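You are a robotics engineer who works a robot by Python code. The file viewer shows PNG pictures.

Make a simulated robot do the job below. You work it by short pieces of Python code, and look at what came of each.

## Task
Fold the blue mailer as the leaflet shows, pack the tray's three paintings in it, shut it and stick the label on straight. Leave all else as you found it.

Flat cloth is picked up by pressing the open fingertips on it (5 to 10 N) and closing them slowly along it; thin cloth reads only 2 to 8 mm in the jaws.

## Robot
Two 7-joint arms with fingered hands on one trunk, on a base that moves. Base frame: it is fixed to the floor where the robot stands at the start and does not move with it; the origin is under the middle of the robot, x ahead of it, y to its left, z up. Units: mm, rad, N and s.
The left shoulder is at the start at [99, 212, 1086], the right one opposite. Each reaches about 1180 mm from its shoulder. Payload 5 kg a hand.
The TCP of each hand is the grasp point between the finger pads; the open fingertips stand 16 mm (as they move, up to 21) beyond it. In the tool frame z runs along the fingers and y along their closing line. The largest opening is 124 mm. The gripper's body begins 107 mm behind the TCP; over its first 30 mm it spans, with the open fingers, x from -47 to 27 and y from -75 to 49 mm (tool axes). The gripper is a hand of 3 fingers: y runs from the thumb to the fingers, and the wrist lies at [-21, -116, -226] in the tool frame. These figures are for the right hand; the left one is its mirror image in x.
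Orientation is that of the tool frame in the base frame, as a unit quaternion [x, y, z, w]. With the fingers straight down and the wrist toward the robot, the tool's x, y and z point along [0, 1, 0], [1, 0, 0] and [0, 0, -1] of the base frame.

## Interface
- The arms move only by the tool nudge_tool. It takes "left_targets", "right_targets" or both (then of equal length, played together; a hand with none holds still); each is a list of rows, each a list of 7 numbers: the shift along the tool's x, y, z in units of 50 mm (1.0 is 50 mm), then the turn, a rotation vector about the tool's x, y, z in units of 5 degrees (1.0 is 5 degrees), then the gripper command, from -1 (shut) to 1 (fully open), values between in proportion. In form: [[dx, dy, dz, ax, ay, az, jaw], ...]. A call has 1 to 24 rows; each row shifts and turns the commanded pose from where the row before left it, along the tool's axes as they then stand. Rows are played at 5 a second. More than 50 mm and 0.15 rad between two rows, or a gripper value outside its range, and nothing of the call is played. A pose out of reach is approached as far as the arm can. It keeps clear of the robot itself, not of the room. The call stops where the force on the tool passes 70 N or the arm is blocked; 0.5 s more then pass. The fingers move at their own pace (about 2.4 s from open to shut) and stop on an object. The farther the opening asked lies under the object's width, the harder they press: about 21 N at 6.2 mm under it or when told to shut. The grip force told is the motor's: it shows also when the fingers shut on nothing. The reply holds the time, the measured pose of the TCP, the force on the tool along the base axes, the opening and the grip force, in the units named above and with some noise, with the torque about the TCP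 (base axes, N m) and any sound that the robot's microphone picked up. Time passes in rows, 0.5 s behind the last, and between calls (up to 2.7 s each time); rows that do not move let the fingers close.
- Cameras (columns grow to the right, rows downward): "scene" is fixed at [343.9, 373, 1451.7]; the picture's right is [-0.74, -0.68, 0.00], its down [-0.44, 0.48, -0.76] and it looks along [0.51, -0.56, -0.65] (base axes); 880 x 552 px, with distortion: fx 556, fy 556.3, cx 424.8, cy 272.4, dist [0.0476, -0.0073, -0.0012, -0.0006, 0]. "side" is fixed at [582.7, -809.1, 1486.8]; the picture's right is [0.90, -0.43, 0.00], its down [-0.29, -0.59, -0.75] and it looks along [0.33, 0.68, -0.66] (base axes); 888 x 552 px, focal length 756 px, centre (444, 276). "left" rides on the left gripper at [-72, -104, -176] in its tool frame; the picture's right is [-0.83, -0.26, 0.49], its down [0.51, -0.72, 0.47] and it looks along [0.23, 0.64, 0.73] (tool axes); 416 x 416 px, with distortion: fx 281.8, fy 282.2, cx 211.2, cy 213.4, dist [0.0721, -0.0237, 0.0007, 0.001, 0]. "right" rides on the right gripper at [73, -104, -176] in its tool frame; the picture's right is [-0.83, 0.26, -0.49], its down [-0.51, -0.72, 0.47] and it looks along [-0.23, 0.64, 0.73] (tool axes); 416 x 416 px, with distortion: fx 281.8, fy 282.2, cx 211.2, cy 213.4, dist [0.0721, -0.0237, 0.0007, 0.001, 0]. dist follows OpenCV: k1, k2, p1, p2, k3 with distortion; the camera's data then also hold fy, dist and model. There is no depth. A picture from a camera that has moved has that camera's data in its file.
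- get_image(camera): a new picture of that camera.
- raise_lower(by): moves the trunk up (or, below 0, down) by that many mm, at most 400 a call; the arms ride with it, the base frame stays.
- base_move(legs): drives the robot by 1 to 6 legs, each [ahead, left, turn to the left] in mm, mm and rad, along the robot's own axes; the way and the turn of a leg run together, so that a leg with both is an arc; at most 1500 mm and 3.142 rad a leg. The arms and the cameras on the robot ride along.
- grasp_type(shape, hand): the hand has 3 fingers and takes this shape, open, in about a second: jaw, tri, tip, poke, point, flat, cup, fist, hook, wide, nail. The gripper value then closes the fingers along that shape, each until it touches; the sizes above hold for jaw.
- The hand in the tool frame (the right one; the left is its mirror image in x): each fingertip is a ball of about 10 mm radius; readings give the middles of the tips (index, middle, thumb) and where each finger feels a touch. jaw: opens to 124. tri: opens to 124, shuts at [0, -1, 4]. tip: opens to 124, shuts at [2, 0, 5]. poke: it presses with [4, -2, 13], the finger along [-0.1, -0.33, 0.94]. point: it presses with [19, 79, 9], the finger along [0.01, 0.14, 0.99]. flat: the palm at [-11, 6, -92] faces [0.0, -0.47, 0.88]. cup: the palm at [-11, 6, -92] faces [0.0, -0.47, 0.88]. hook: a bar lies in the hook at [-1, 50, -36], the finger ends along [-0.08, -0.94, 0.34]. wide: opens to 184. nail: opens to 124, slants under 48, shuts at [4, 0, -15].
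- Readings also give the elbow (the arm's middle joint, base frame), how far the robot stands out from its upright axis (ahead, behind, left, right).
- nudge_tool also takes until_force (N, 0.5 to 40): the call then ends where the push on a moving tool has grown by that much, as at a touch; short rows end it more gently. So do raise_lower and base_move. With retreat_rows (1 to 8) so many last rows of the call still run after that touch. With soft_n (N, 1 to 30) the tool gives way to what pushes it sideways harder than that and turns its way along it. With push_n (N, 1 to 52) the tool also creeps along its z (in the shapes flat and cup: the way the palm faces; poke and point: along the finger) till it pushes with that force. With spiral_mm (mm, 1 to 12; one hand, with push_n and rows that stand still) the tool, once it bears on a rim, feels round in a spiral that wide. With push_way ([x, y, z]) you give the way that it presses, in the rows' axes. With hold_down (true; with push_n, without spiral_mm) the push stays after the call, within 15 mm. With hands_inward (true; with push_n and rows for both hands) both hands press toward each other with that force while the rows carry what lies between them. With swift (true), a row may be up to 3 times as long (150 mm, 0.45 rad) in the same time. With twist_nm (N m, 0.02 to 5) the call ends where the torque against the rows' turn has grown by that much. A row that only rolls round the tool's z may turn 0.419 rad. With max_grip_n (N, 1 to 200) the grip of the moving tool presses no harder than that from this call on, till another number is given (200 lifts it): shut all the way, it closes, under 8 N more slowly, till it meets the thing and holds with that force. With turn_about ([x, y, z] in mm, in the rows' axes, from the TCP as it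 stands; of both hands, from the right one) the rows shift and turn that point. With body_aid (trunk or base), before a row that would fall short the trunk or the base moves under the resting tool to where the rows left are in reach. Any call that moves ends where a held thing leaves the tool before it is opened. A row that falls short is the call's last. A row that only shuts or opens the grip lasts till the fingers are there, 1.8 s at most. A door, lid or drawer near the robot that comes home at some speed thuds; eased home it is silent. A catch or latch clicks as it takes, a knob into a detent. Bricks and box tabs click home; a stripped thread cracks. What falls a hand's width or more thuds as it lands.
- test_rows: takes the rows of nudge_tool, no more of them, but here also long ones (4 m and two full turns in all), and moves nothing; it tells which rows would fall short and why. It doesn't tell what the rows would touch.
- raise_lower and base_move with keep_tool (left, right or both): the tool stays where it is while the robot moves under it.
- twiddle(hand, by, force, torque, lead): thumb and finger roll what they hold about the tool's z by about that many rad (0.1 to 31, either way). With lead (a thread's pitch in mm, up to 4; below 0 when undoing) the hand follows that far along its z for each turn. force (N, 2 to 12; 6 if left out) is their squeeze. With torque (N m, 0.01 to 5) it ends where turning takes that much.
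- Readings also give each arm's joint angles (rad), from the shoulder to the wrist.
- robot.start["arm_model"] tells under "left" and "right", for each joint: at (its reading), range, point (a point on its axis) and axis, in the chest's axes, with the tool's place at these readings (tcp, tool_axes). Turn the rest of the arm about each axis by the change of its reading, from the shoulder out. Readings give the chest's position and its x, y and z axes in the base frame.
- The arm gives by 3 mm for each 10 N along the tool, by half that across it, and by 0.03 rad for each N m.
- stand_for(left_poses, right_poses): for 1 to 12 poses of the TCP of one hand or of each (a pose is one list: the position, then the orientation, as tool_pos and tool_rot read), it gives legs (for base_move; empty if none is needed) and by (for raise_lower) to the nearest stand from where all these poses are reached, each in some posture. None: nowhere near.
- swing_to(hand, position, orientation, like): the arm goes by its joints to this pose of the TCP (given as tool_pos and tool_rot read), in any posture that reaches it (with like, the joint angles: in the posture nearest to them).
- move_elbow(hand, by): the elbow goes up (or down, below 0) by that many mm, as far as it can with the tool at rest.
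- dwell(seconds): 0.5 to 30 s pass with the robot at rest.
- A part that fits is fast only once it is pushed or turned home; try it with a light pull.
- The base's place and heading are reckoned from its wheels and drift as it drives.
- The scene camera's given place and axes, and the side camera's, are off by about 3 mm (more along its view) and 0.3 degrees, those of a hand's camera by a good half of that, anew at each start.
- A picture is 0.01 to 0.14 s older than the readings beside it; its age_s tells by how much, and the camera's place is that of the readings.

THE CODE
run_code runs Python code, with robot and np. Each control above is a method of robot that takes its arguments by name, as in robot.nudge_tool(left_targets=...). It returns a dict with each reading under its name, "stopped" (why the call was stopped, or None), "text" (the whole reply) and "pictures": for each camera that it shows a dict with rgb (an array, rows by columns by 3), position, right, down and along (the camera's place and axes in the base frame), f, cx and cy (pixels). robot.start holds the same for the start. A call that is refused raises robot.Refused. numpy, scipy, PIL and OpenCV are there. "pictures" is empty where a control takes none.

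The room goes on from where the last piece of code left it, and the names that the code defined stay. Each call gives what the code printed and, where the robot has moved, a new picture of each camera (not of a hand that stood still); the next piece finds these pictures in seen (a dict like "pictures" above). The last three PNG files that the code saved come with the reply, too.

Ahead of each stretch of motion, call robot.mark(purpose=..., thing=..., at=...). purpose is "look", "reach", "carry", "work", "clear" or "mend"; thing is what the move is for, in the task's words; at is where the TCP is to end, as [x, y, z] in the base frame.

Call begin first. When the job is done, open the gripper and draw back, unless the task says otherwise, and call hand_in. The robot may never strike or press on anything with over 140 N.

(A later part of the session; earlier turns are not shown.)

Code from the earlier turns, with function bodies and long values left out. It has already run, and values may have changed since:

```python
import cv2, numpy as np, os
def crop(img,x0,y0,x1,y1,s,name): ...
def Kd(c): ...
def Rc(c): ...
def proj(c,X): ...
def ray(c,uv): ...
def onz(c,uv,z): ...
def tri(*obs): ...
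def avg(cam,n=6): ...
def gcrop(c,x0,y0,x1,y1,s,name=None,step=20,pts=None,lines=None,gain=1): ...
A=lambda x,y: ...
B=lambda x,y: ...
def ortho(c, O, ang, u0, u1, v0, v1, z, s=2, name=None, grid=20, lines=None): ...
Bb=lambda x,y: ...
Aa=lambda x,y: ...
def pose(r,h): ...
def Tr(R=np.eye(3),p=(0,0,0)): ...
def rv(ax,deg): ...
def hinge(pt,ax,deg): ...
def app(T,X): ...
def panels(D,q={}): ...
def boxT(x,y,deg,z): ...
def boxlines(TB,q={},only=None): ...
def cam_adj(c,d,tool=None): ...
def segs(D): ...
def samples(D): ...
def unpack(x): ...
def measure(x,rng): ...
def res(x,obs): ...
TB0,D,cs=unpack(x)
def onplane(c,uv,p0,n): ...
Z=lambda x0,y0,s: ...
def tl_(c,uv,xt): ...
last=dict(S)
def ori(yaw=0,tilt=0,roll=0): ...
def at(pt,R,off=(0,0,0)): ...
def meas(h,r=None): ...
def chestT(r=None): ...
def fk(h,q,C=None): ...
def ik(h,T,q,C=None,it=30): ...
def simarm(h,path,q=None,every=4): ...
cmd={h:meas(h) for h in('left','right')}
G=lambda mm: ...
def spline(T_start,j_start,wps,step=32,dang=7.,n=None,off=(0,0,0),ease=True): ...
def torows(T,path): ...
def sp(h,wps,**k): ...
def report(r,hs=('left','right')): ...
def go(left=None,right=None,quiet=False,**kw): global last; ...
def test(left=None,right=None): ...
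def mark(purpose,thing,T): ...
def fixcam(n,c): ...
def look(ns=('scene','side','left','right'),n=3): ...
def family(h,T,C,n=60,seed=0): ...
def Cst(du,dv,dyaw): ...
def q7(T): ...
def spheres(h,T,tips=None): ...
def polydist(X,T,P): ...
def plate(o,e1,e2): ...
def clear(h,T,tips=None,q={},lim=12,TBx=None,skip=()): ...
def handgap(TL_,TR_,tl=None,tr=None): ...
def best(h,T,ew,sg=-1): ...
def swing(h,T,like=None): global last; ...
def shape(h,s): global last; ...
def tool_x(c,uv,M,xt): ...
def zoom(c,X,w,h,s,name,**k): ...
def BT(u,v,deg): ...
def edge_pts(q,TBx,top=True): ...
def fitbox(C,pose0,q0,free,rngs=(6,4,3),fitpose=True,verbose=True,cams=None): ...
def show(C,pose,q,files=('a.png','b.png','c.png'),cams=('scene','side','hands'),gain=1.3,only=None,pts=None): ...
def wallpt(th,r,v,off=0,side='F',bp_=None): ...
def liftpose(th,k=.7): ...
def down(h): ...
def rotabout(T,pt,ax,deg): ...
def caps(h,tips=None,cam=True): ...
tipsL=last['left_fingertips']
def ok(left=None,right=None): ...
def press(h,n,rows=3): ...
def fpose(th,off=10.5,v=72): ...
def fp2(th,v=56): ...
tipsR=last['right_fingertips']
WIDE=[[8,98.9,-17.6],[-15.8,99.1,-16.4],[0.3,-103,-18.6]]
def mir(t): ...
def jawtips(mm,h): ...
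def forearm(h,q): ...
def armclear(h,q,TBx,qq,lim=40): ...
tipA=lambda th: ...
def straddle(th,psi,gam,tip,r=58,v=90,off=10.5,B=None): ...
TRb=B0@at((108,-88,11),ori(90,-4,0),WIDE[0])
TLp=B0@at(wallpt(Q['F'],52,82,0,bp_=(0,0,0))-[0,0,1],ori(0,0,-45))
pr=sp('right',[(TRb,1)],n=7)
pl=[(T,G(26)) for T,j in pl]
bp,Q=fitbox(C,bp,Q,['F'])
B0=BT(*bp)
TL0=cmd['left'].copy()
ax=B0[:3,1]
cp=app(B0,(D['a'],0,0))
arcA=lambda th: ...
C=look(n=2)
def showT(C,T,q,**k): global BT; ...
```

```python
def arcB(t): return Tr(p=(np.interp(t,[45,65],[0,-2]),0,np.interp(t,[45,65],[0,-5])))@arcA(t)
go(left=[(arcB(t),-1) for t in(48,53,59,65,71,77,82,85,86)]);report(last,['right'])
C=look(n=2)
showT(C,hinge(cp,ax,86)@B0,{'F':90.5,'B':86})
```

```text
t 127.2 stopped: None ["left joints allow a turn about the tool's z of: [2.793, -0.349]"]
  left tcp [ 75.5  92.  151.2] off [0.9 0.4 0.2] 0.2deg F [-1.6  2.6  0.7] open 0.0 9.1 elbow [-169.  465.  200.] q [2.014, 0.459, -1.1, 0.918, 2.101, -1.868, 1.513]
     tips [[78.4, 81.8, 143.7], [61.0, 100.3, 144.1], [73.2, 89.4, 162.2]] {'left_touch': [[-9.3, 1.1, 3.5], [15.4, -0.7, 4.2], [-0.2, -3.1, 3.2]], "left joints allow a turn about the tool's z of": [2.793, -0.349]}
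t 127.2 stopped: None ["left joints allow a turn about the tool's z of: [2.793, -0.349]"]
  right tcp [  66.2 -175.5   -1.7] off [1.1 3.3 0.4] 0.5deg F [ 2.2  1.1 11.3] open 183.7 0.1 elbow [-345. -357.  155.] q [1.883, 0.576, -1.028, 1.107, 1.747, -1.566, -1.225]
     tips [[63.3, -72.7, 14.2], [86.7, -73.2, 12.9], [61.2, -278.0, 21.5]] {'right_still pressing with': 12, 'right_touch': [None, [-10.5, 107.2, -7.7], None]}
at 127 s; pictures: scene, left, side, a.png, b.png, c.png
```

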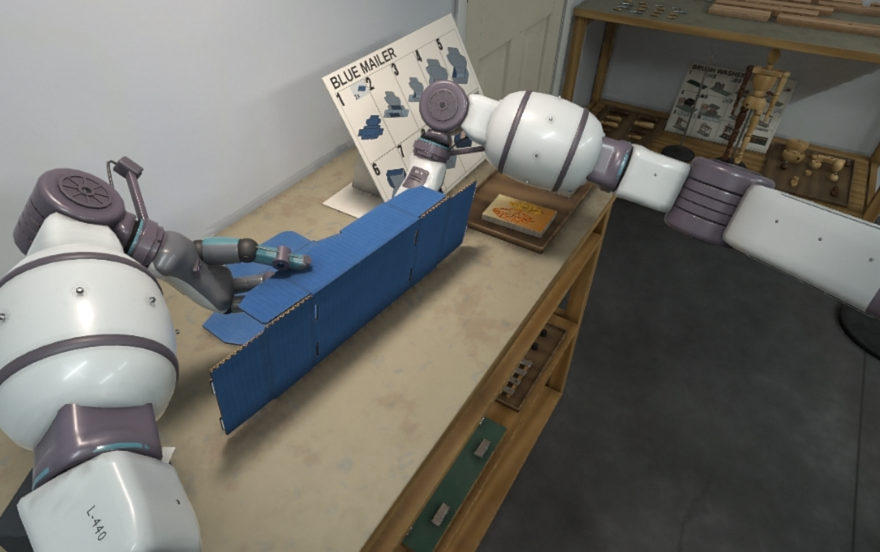

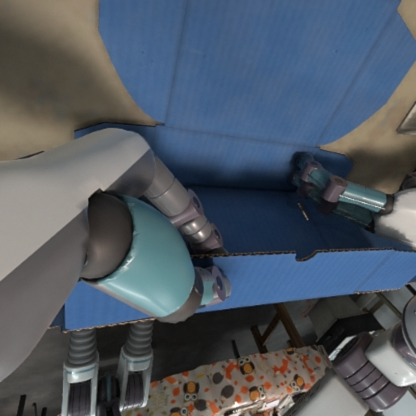

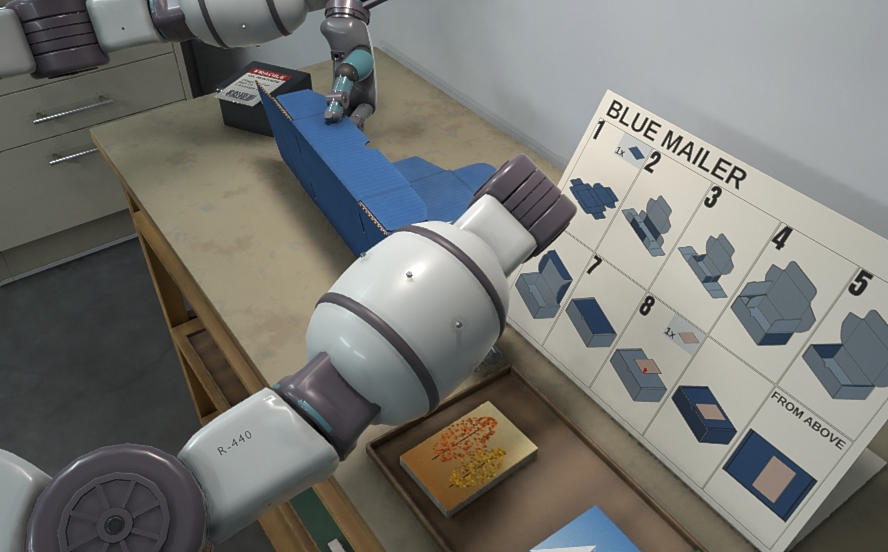

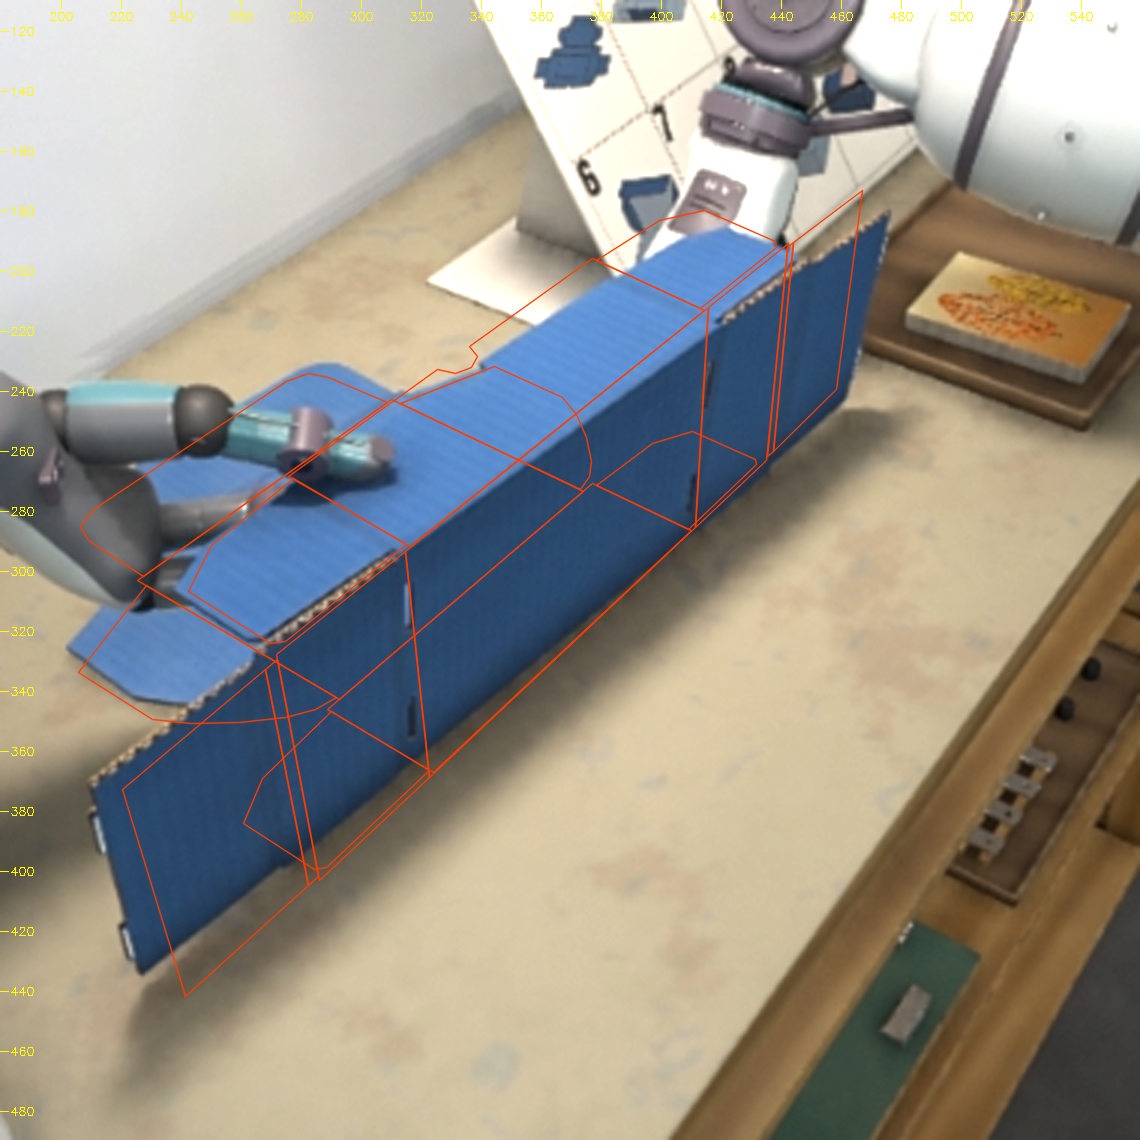

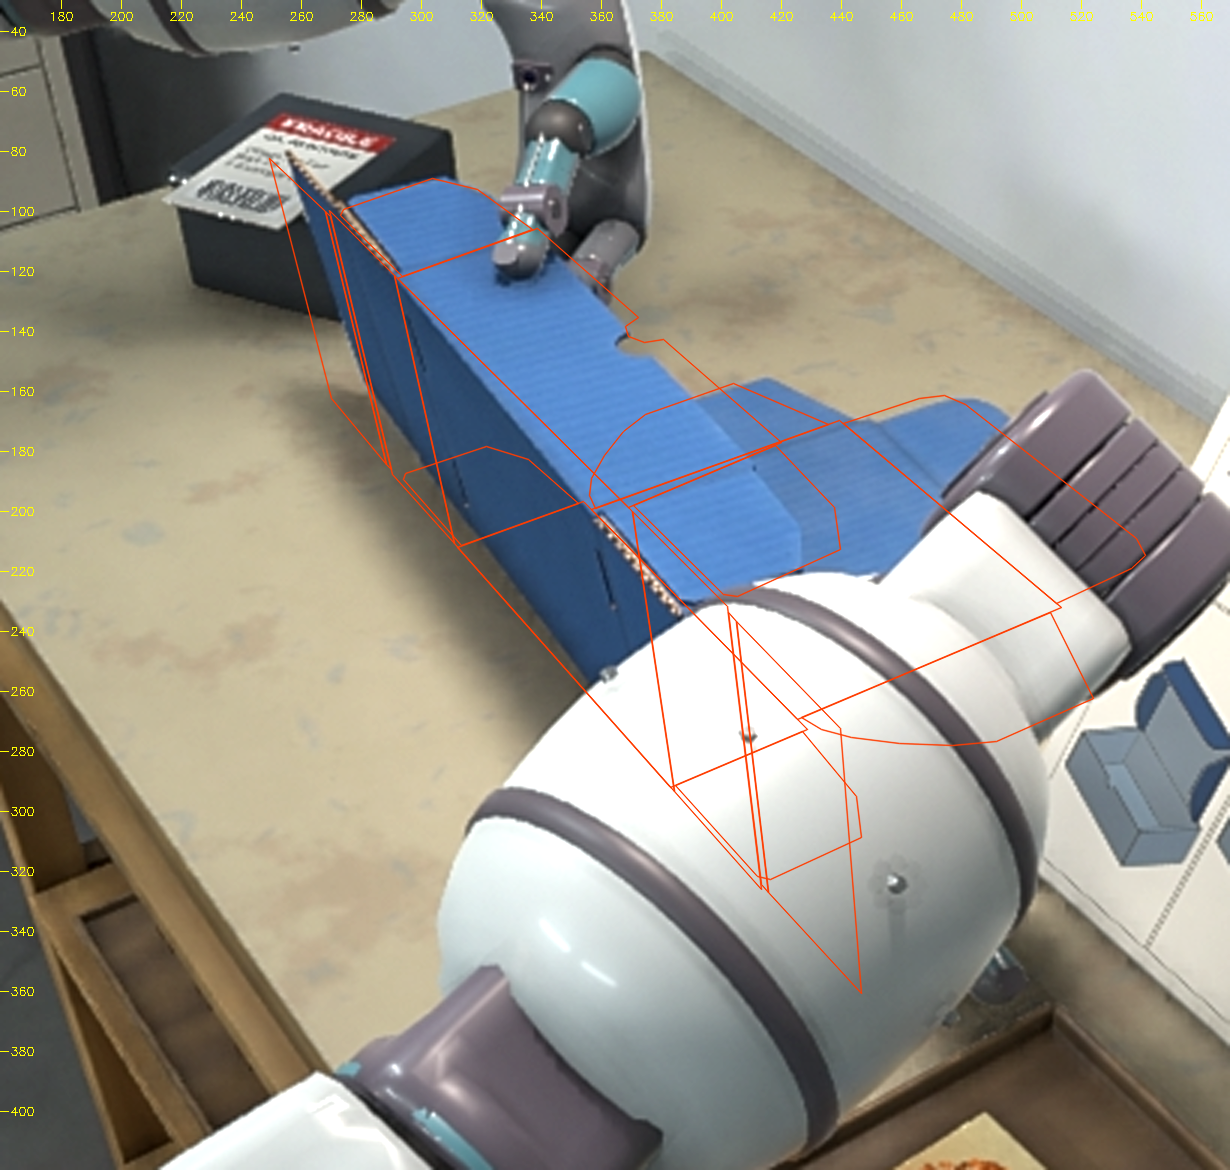

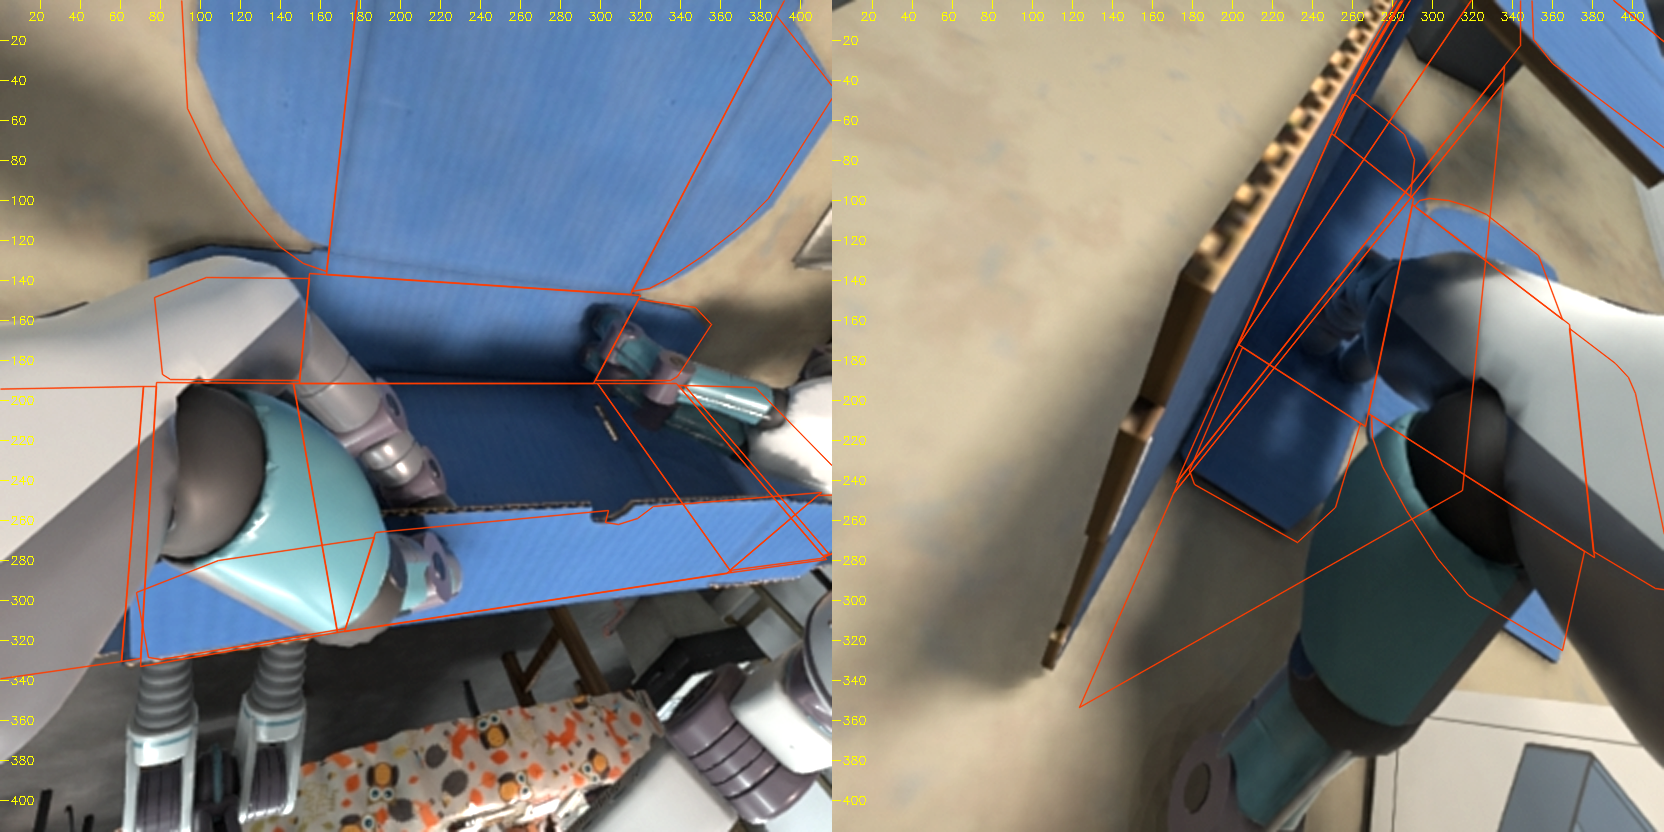

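```python
def arcC(t): return Tr(p=(np.interp(t,[0,45,65],[1,0,-2]),0,np.interp(t,[20,45,65],[0,-4,-5])))@arcA(t)
pth=[(arcC(t),-1) for t in(88.5,91,91.5,89,84,77,70,63,57,52,50)]
print(ok(pth))
go(left=pth);report(last,['right'])
C=look(n=2)
showT(C,hinge(cp,ax,50)@B0,{'F':90.5,'B':50})
```

```text
True
t 129.9 stopped: None ["left joints allow a turn about the tool's z of: [3.142, -1.745]"]
  left tcp [-21.9  94.3 146.5] off [ 0.9 -0.8  0.1] 0.3deg F [-0.4 -1.6  0.2] open 0.0 9.1 elbow [-230.  609.  194.] q [1.951, 0.785, -1.089, 1.696, 1.796, -1.403, 1.567]
     tips [[-15.2, 83.9, 142.3], [-28.2, 102.5, 132.4], [-30.3, 91.9, 154.1]] {'left_touch': [[-9.3, 0.8, 4.0], [15.0, -1.2, 5.1], [-0.2, -3.0, 4.5]], "left joints allow a turn about the tool's z of": [3.142, -1.745]}
t 129.9 stopped: None ["left joints allow a turn about the tool's z of: [3.142, -1.745]"]
  right tcp [  65.  -178.2   -0.7] off [-0.1  0.5  1.4] 0.3deg F [ 0.4 -0.6 11.7] open 183.7 0.1 elbow [-351. -362.  156.] q [1.887, 0.576, -1.026, 1.108, 1.749, -1.571, -1.229]
     tips [[61.2, -75.6, 15.6], [83.4, -76.9, 13.1], [60.8, -280.9, 22.1]] {'right_still pressing with': 12, 'right_touch': [None, [-11.5, 106.0, -7.3], None]}
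at 130 s; pictures: scene, left, side, a.png, b.png, c.png
```

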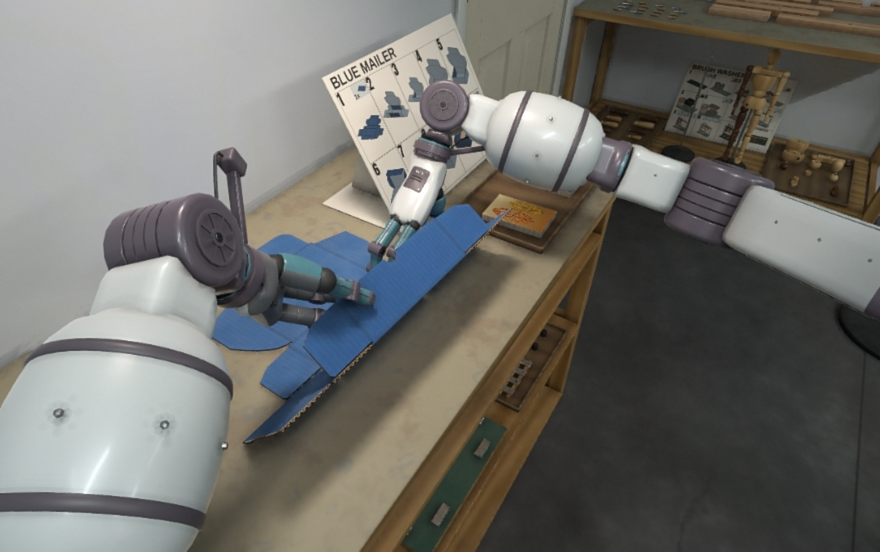

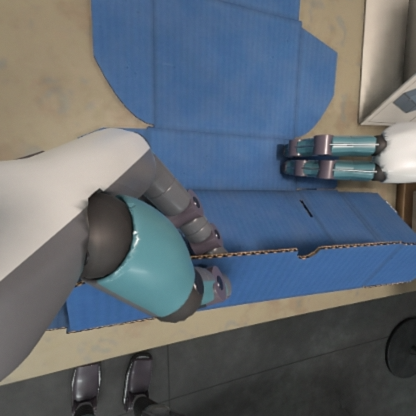

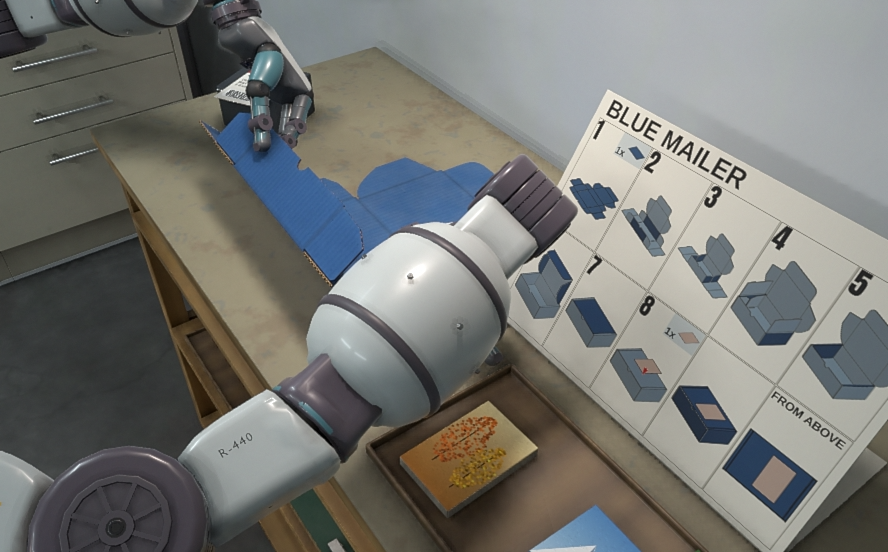

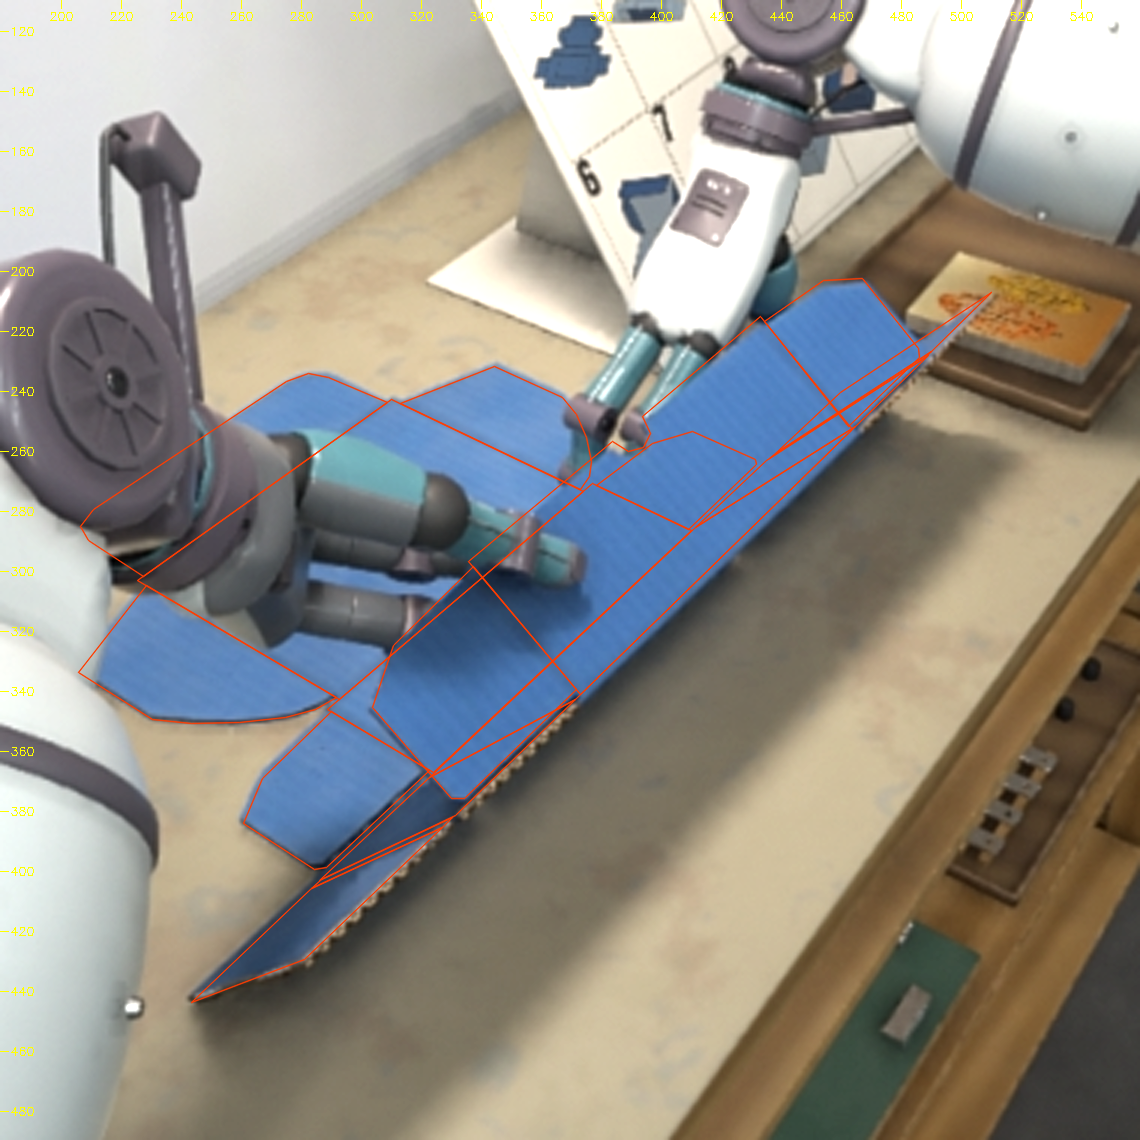

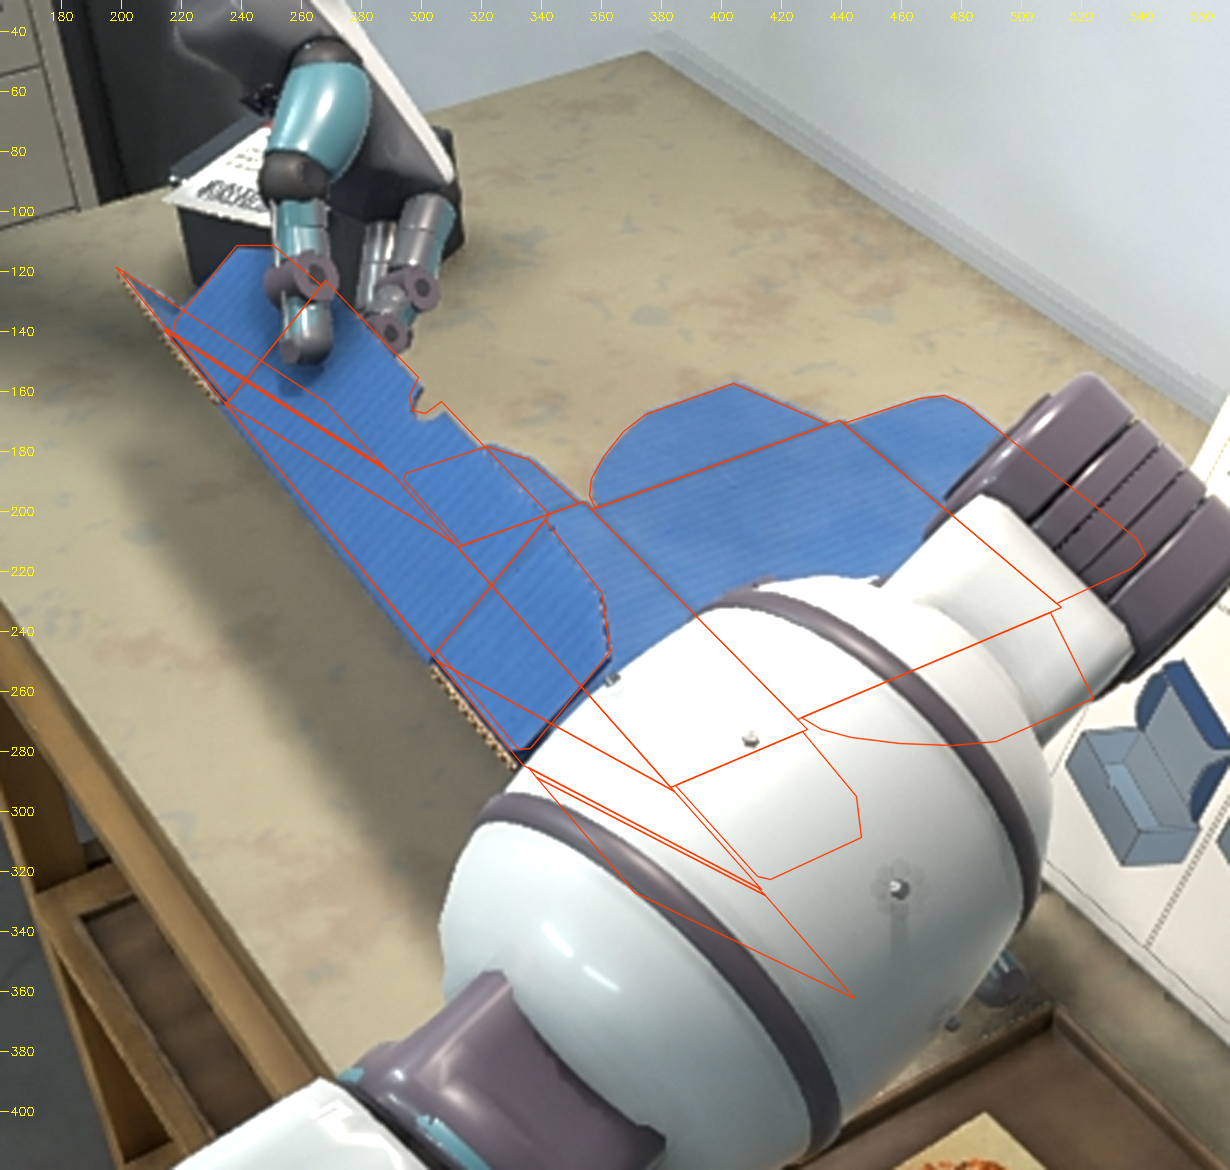

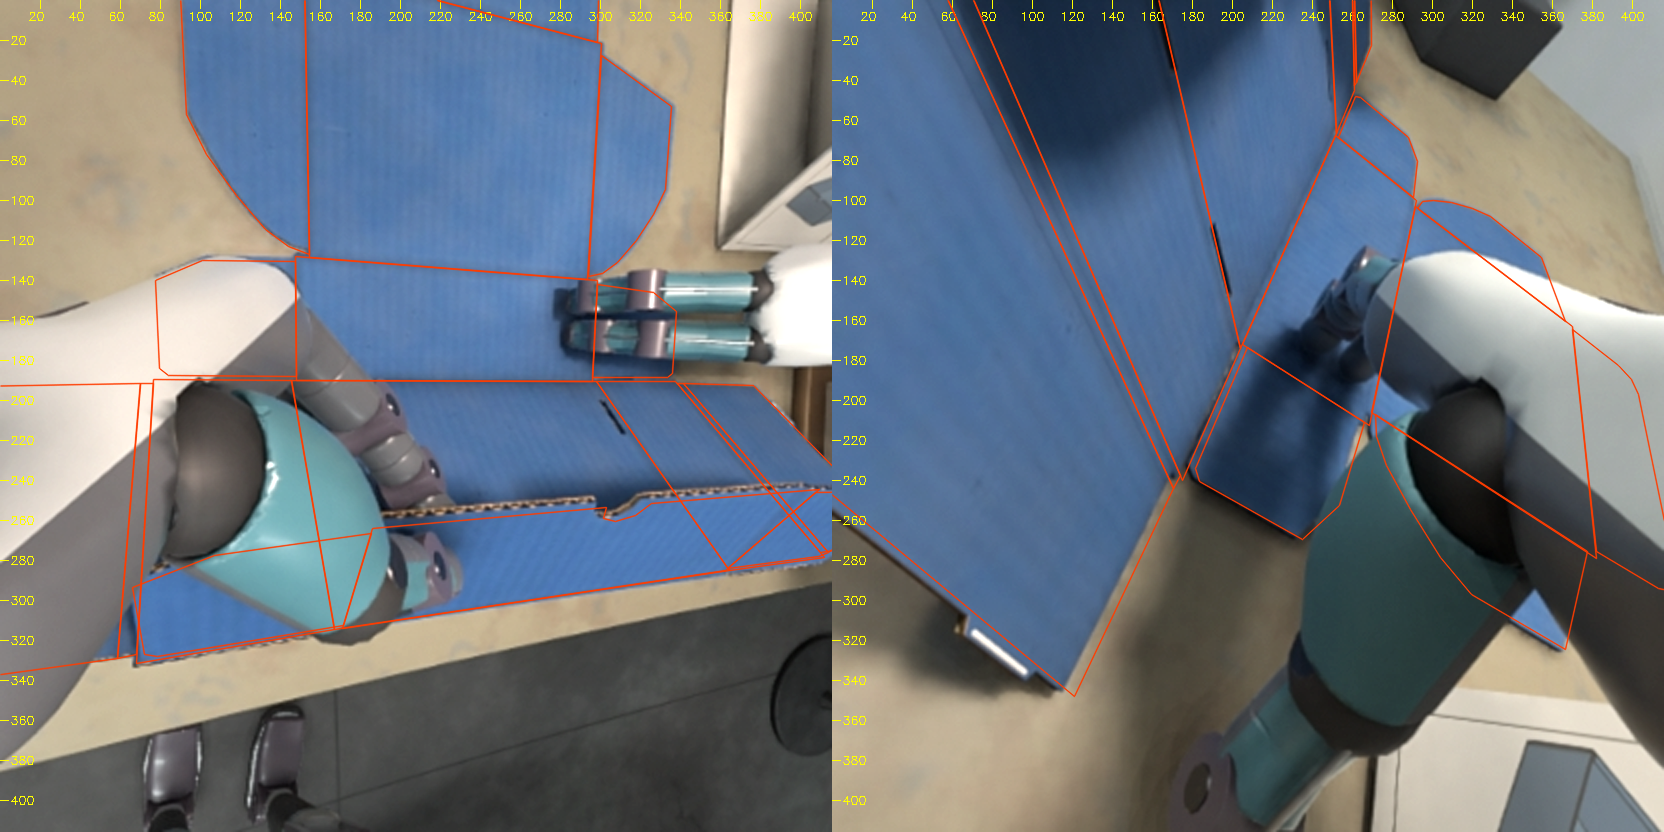

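```python
# the controller's aim lies about 5 mm under the measured pose while pressing
MRm=meas('right');cmd['right']=Tr(p=(0,0,-4))@MRm
shift=lambda s:Tr(p=(-30*s,0,0))
Bf=shift(1)@B0
TRh=Bf@at((-44,-88,10),ori(90,-3,-7),WIDE[0])
phis=[50,49,46,41,35,29,23,17,11,6,2.5,0.5,0]
ss=np.interp(phis,[0,5,40,50],[1,1,0,0])
PL=[(shift(s)@Tr(p=(0,0,np.interp(t,[0,8,20],[-1,-1,0])))@arcC(t),-1) for t,s in zip(phis,ss)]
iu=[108,106,98,82,60,35,10,-14,-34,-50,-62,-70,-74];iw=[22,38,52,60,64,66,64,58,48,38,28,21,17]
PR=[(B0@at((u,-88,w),ori(90,-4+i/12,np.interp(i,[0,6,12],[0,0,-7])),WIDE[0]),1.) for i,(u,w) in enumerate(zip(iu,iw))]
for (TL_,_),(TR_,_),t,s in zip(PL,PR,phis,ss):
    Bx=shift(s)@hinge(cp,ax,t)@B0
    print(t,clear('right',TR_,WIDE,{'F':90,'B':max(50,t)},TBx=Bx,lim=14),handgap(TL_,TR_,None,WIDE)[2])
print(ok(PL,PR))
```

```text
50 {'B': ('m3', 9.3), 'table': ('m3', 11.3)} 150
49 {} 149
46 {} 149
41 {} 145
35 {} 143
29 {} 141
23 {} 140
17 {} 139
11 {} 138
6 {} 138
2.5 {'floor': ('i3', 11.7)} 138
0.5 {'floor': ('i3', 8.5), 'table': ('i3', 11.5)} 139
0 {'floor': ('i3', 5.5), 'eFR': ('i1', 10.7), 'table': ('i3', 7.5)} 139
True
at 130 s; pictures: scene, side
```

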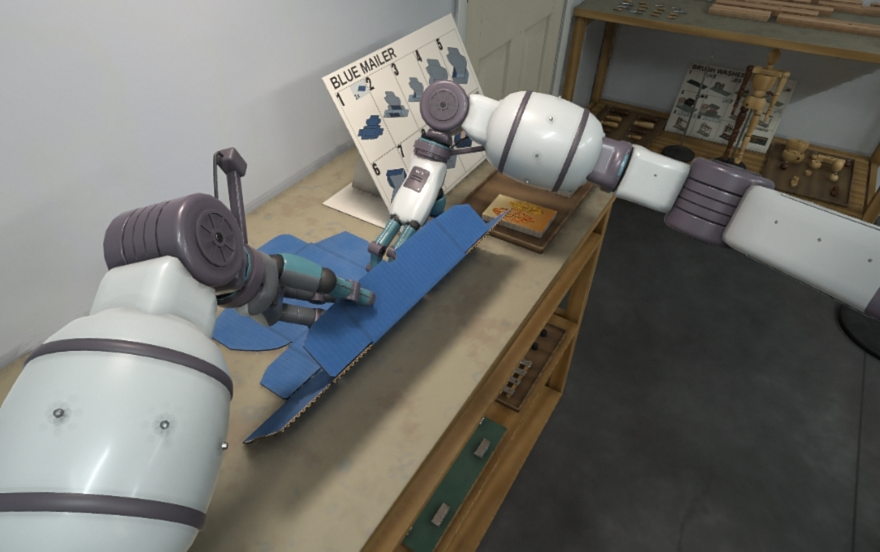

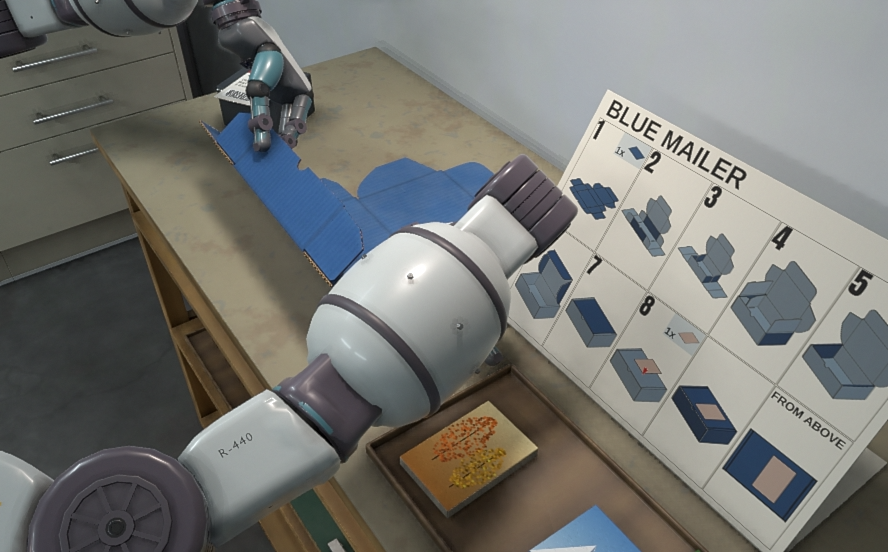

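```python
mark('carry','blue mailer, lay its floor down again',PL[-1][0])
go(left=PL,right=PR);cmd['right']=meas('right')
C=look(n=3);bp,Q=fitbox(C,bp+[-30,0,0],{'F':90.5,'B':48,'lid':0},['F','B','lid'],rngs=(16,10,6,3));show(C,bp,Q)
```

```text
t 133.0 stopped: None ["left joints allow a turn about the tool's z of: [6.283, -1.571]", "right joints allow a turn about the tool's z of: [3.316, -2.443]"]
  left tcp [-145.    97.4   52.6] off [ 0.2 -1.   0.6] 0.3deg F [-2.  -0.9  3.9] open 0.0 9.0 elbow [-334.  708.  142.] q [1.656, 1.051, -1.166, 2.417, 0.668, -0.979, 1.873]
     tips [[-136.9, 88.9, 55.4], [-139.2, 104.0, 38.5], [-156.2, 95.1, 51.2]] {'left_touch': [[-7.5, 0.3, 4.0], [14.4, -0.3, 4.1], [-1.5, -3.4, 3.8]], "left joints allow a turn about the tool's z of": [6.283, -1.571]}
  right tcp [-114.7 -171.8    4. ] off [ 0.6 -0.4 -2.7] 2.3deg F [ 1.7 -0.2  1.6] open 183.8 0.1 elbow [-504. -476.  144.] q [1.705, 0.958, -0.974, 1.831, 1.73, -1.398, -0.972]
     tips [[-120.6, -68.6, 11.9], [-97.4, -68.5, 14.2], [-121.2, -272.7, 33.0]] {'right_touch': [[24.2, 68.1, -76.8], [-9.9, 106.7, -8.3], None], "right joints allow a turn about the tool's z of": [3.316, -2.443]}
pose [-73.02  16.53  -0.27] {'F': (92.8, 189), 'B': (42.0, 4), 'lid': (-1.2, 11)} n 782 med 0.3
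at 133 s; pictures: scene, right, left, side, a.png, b.png, c.png
```

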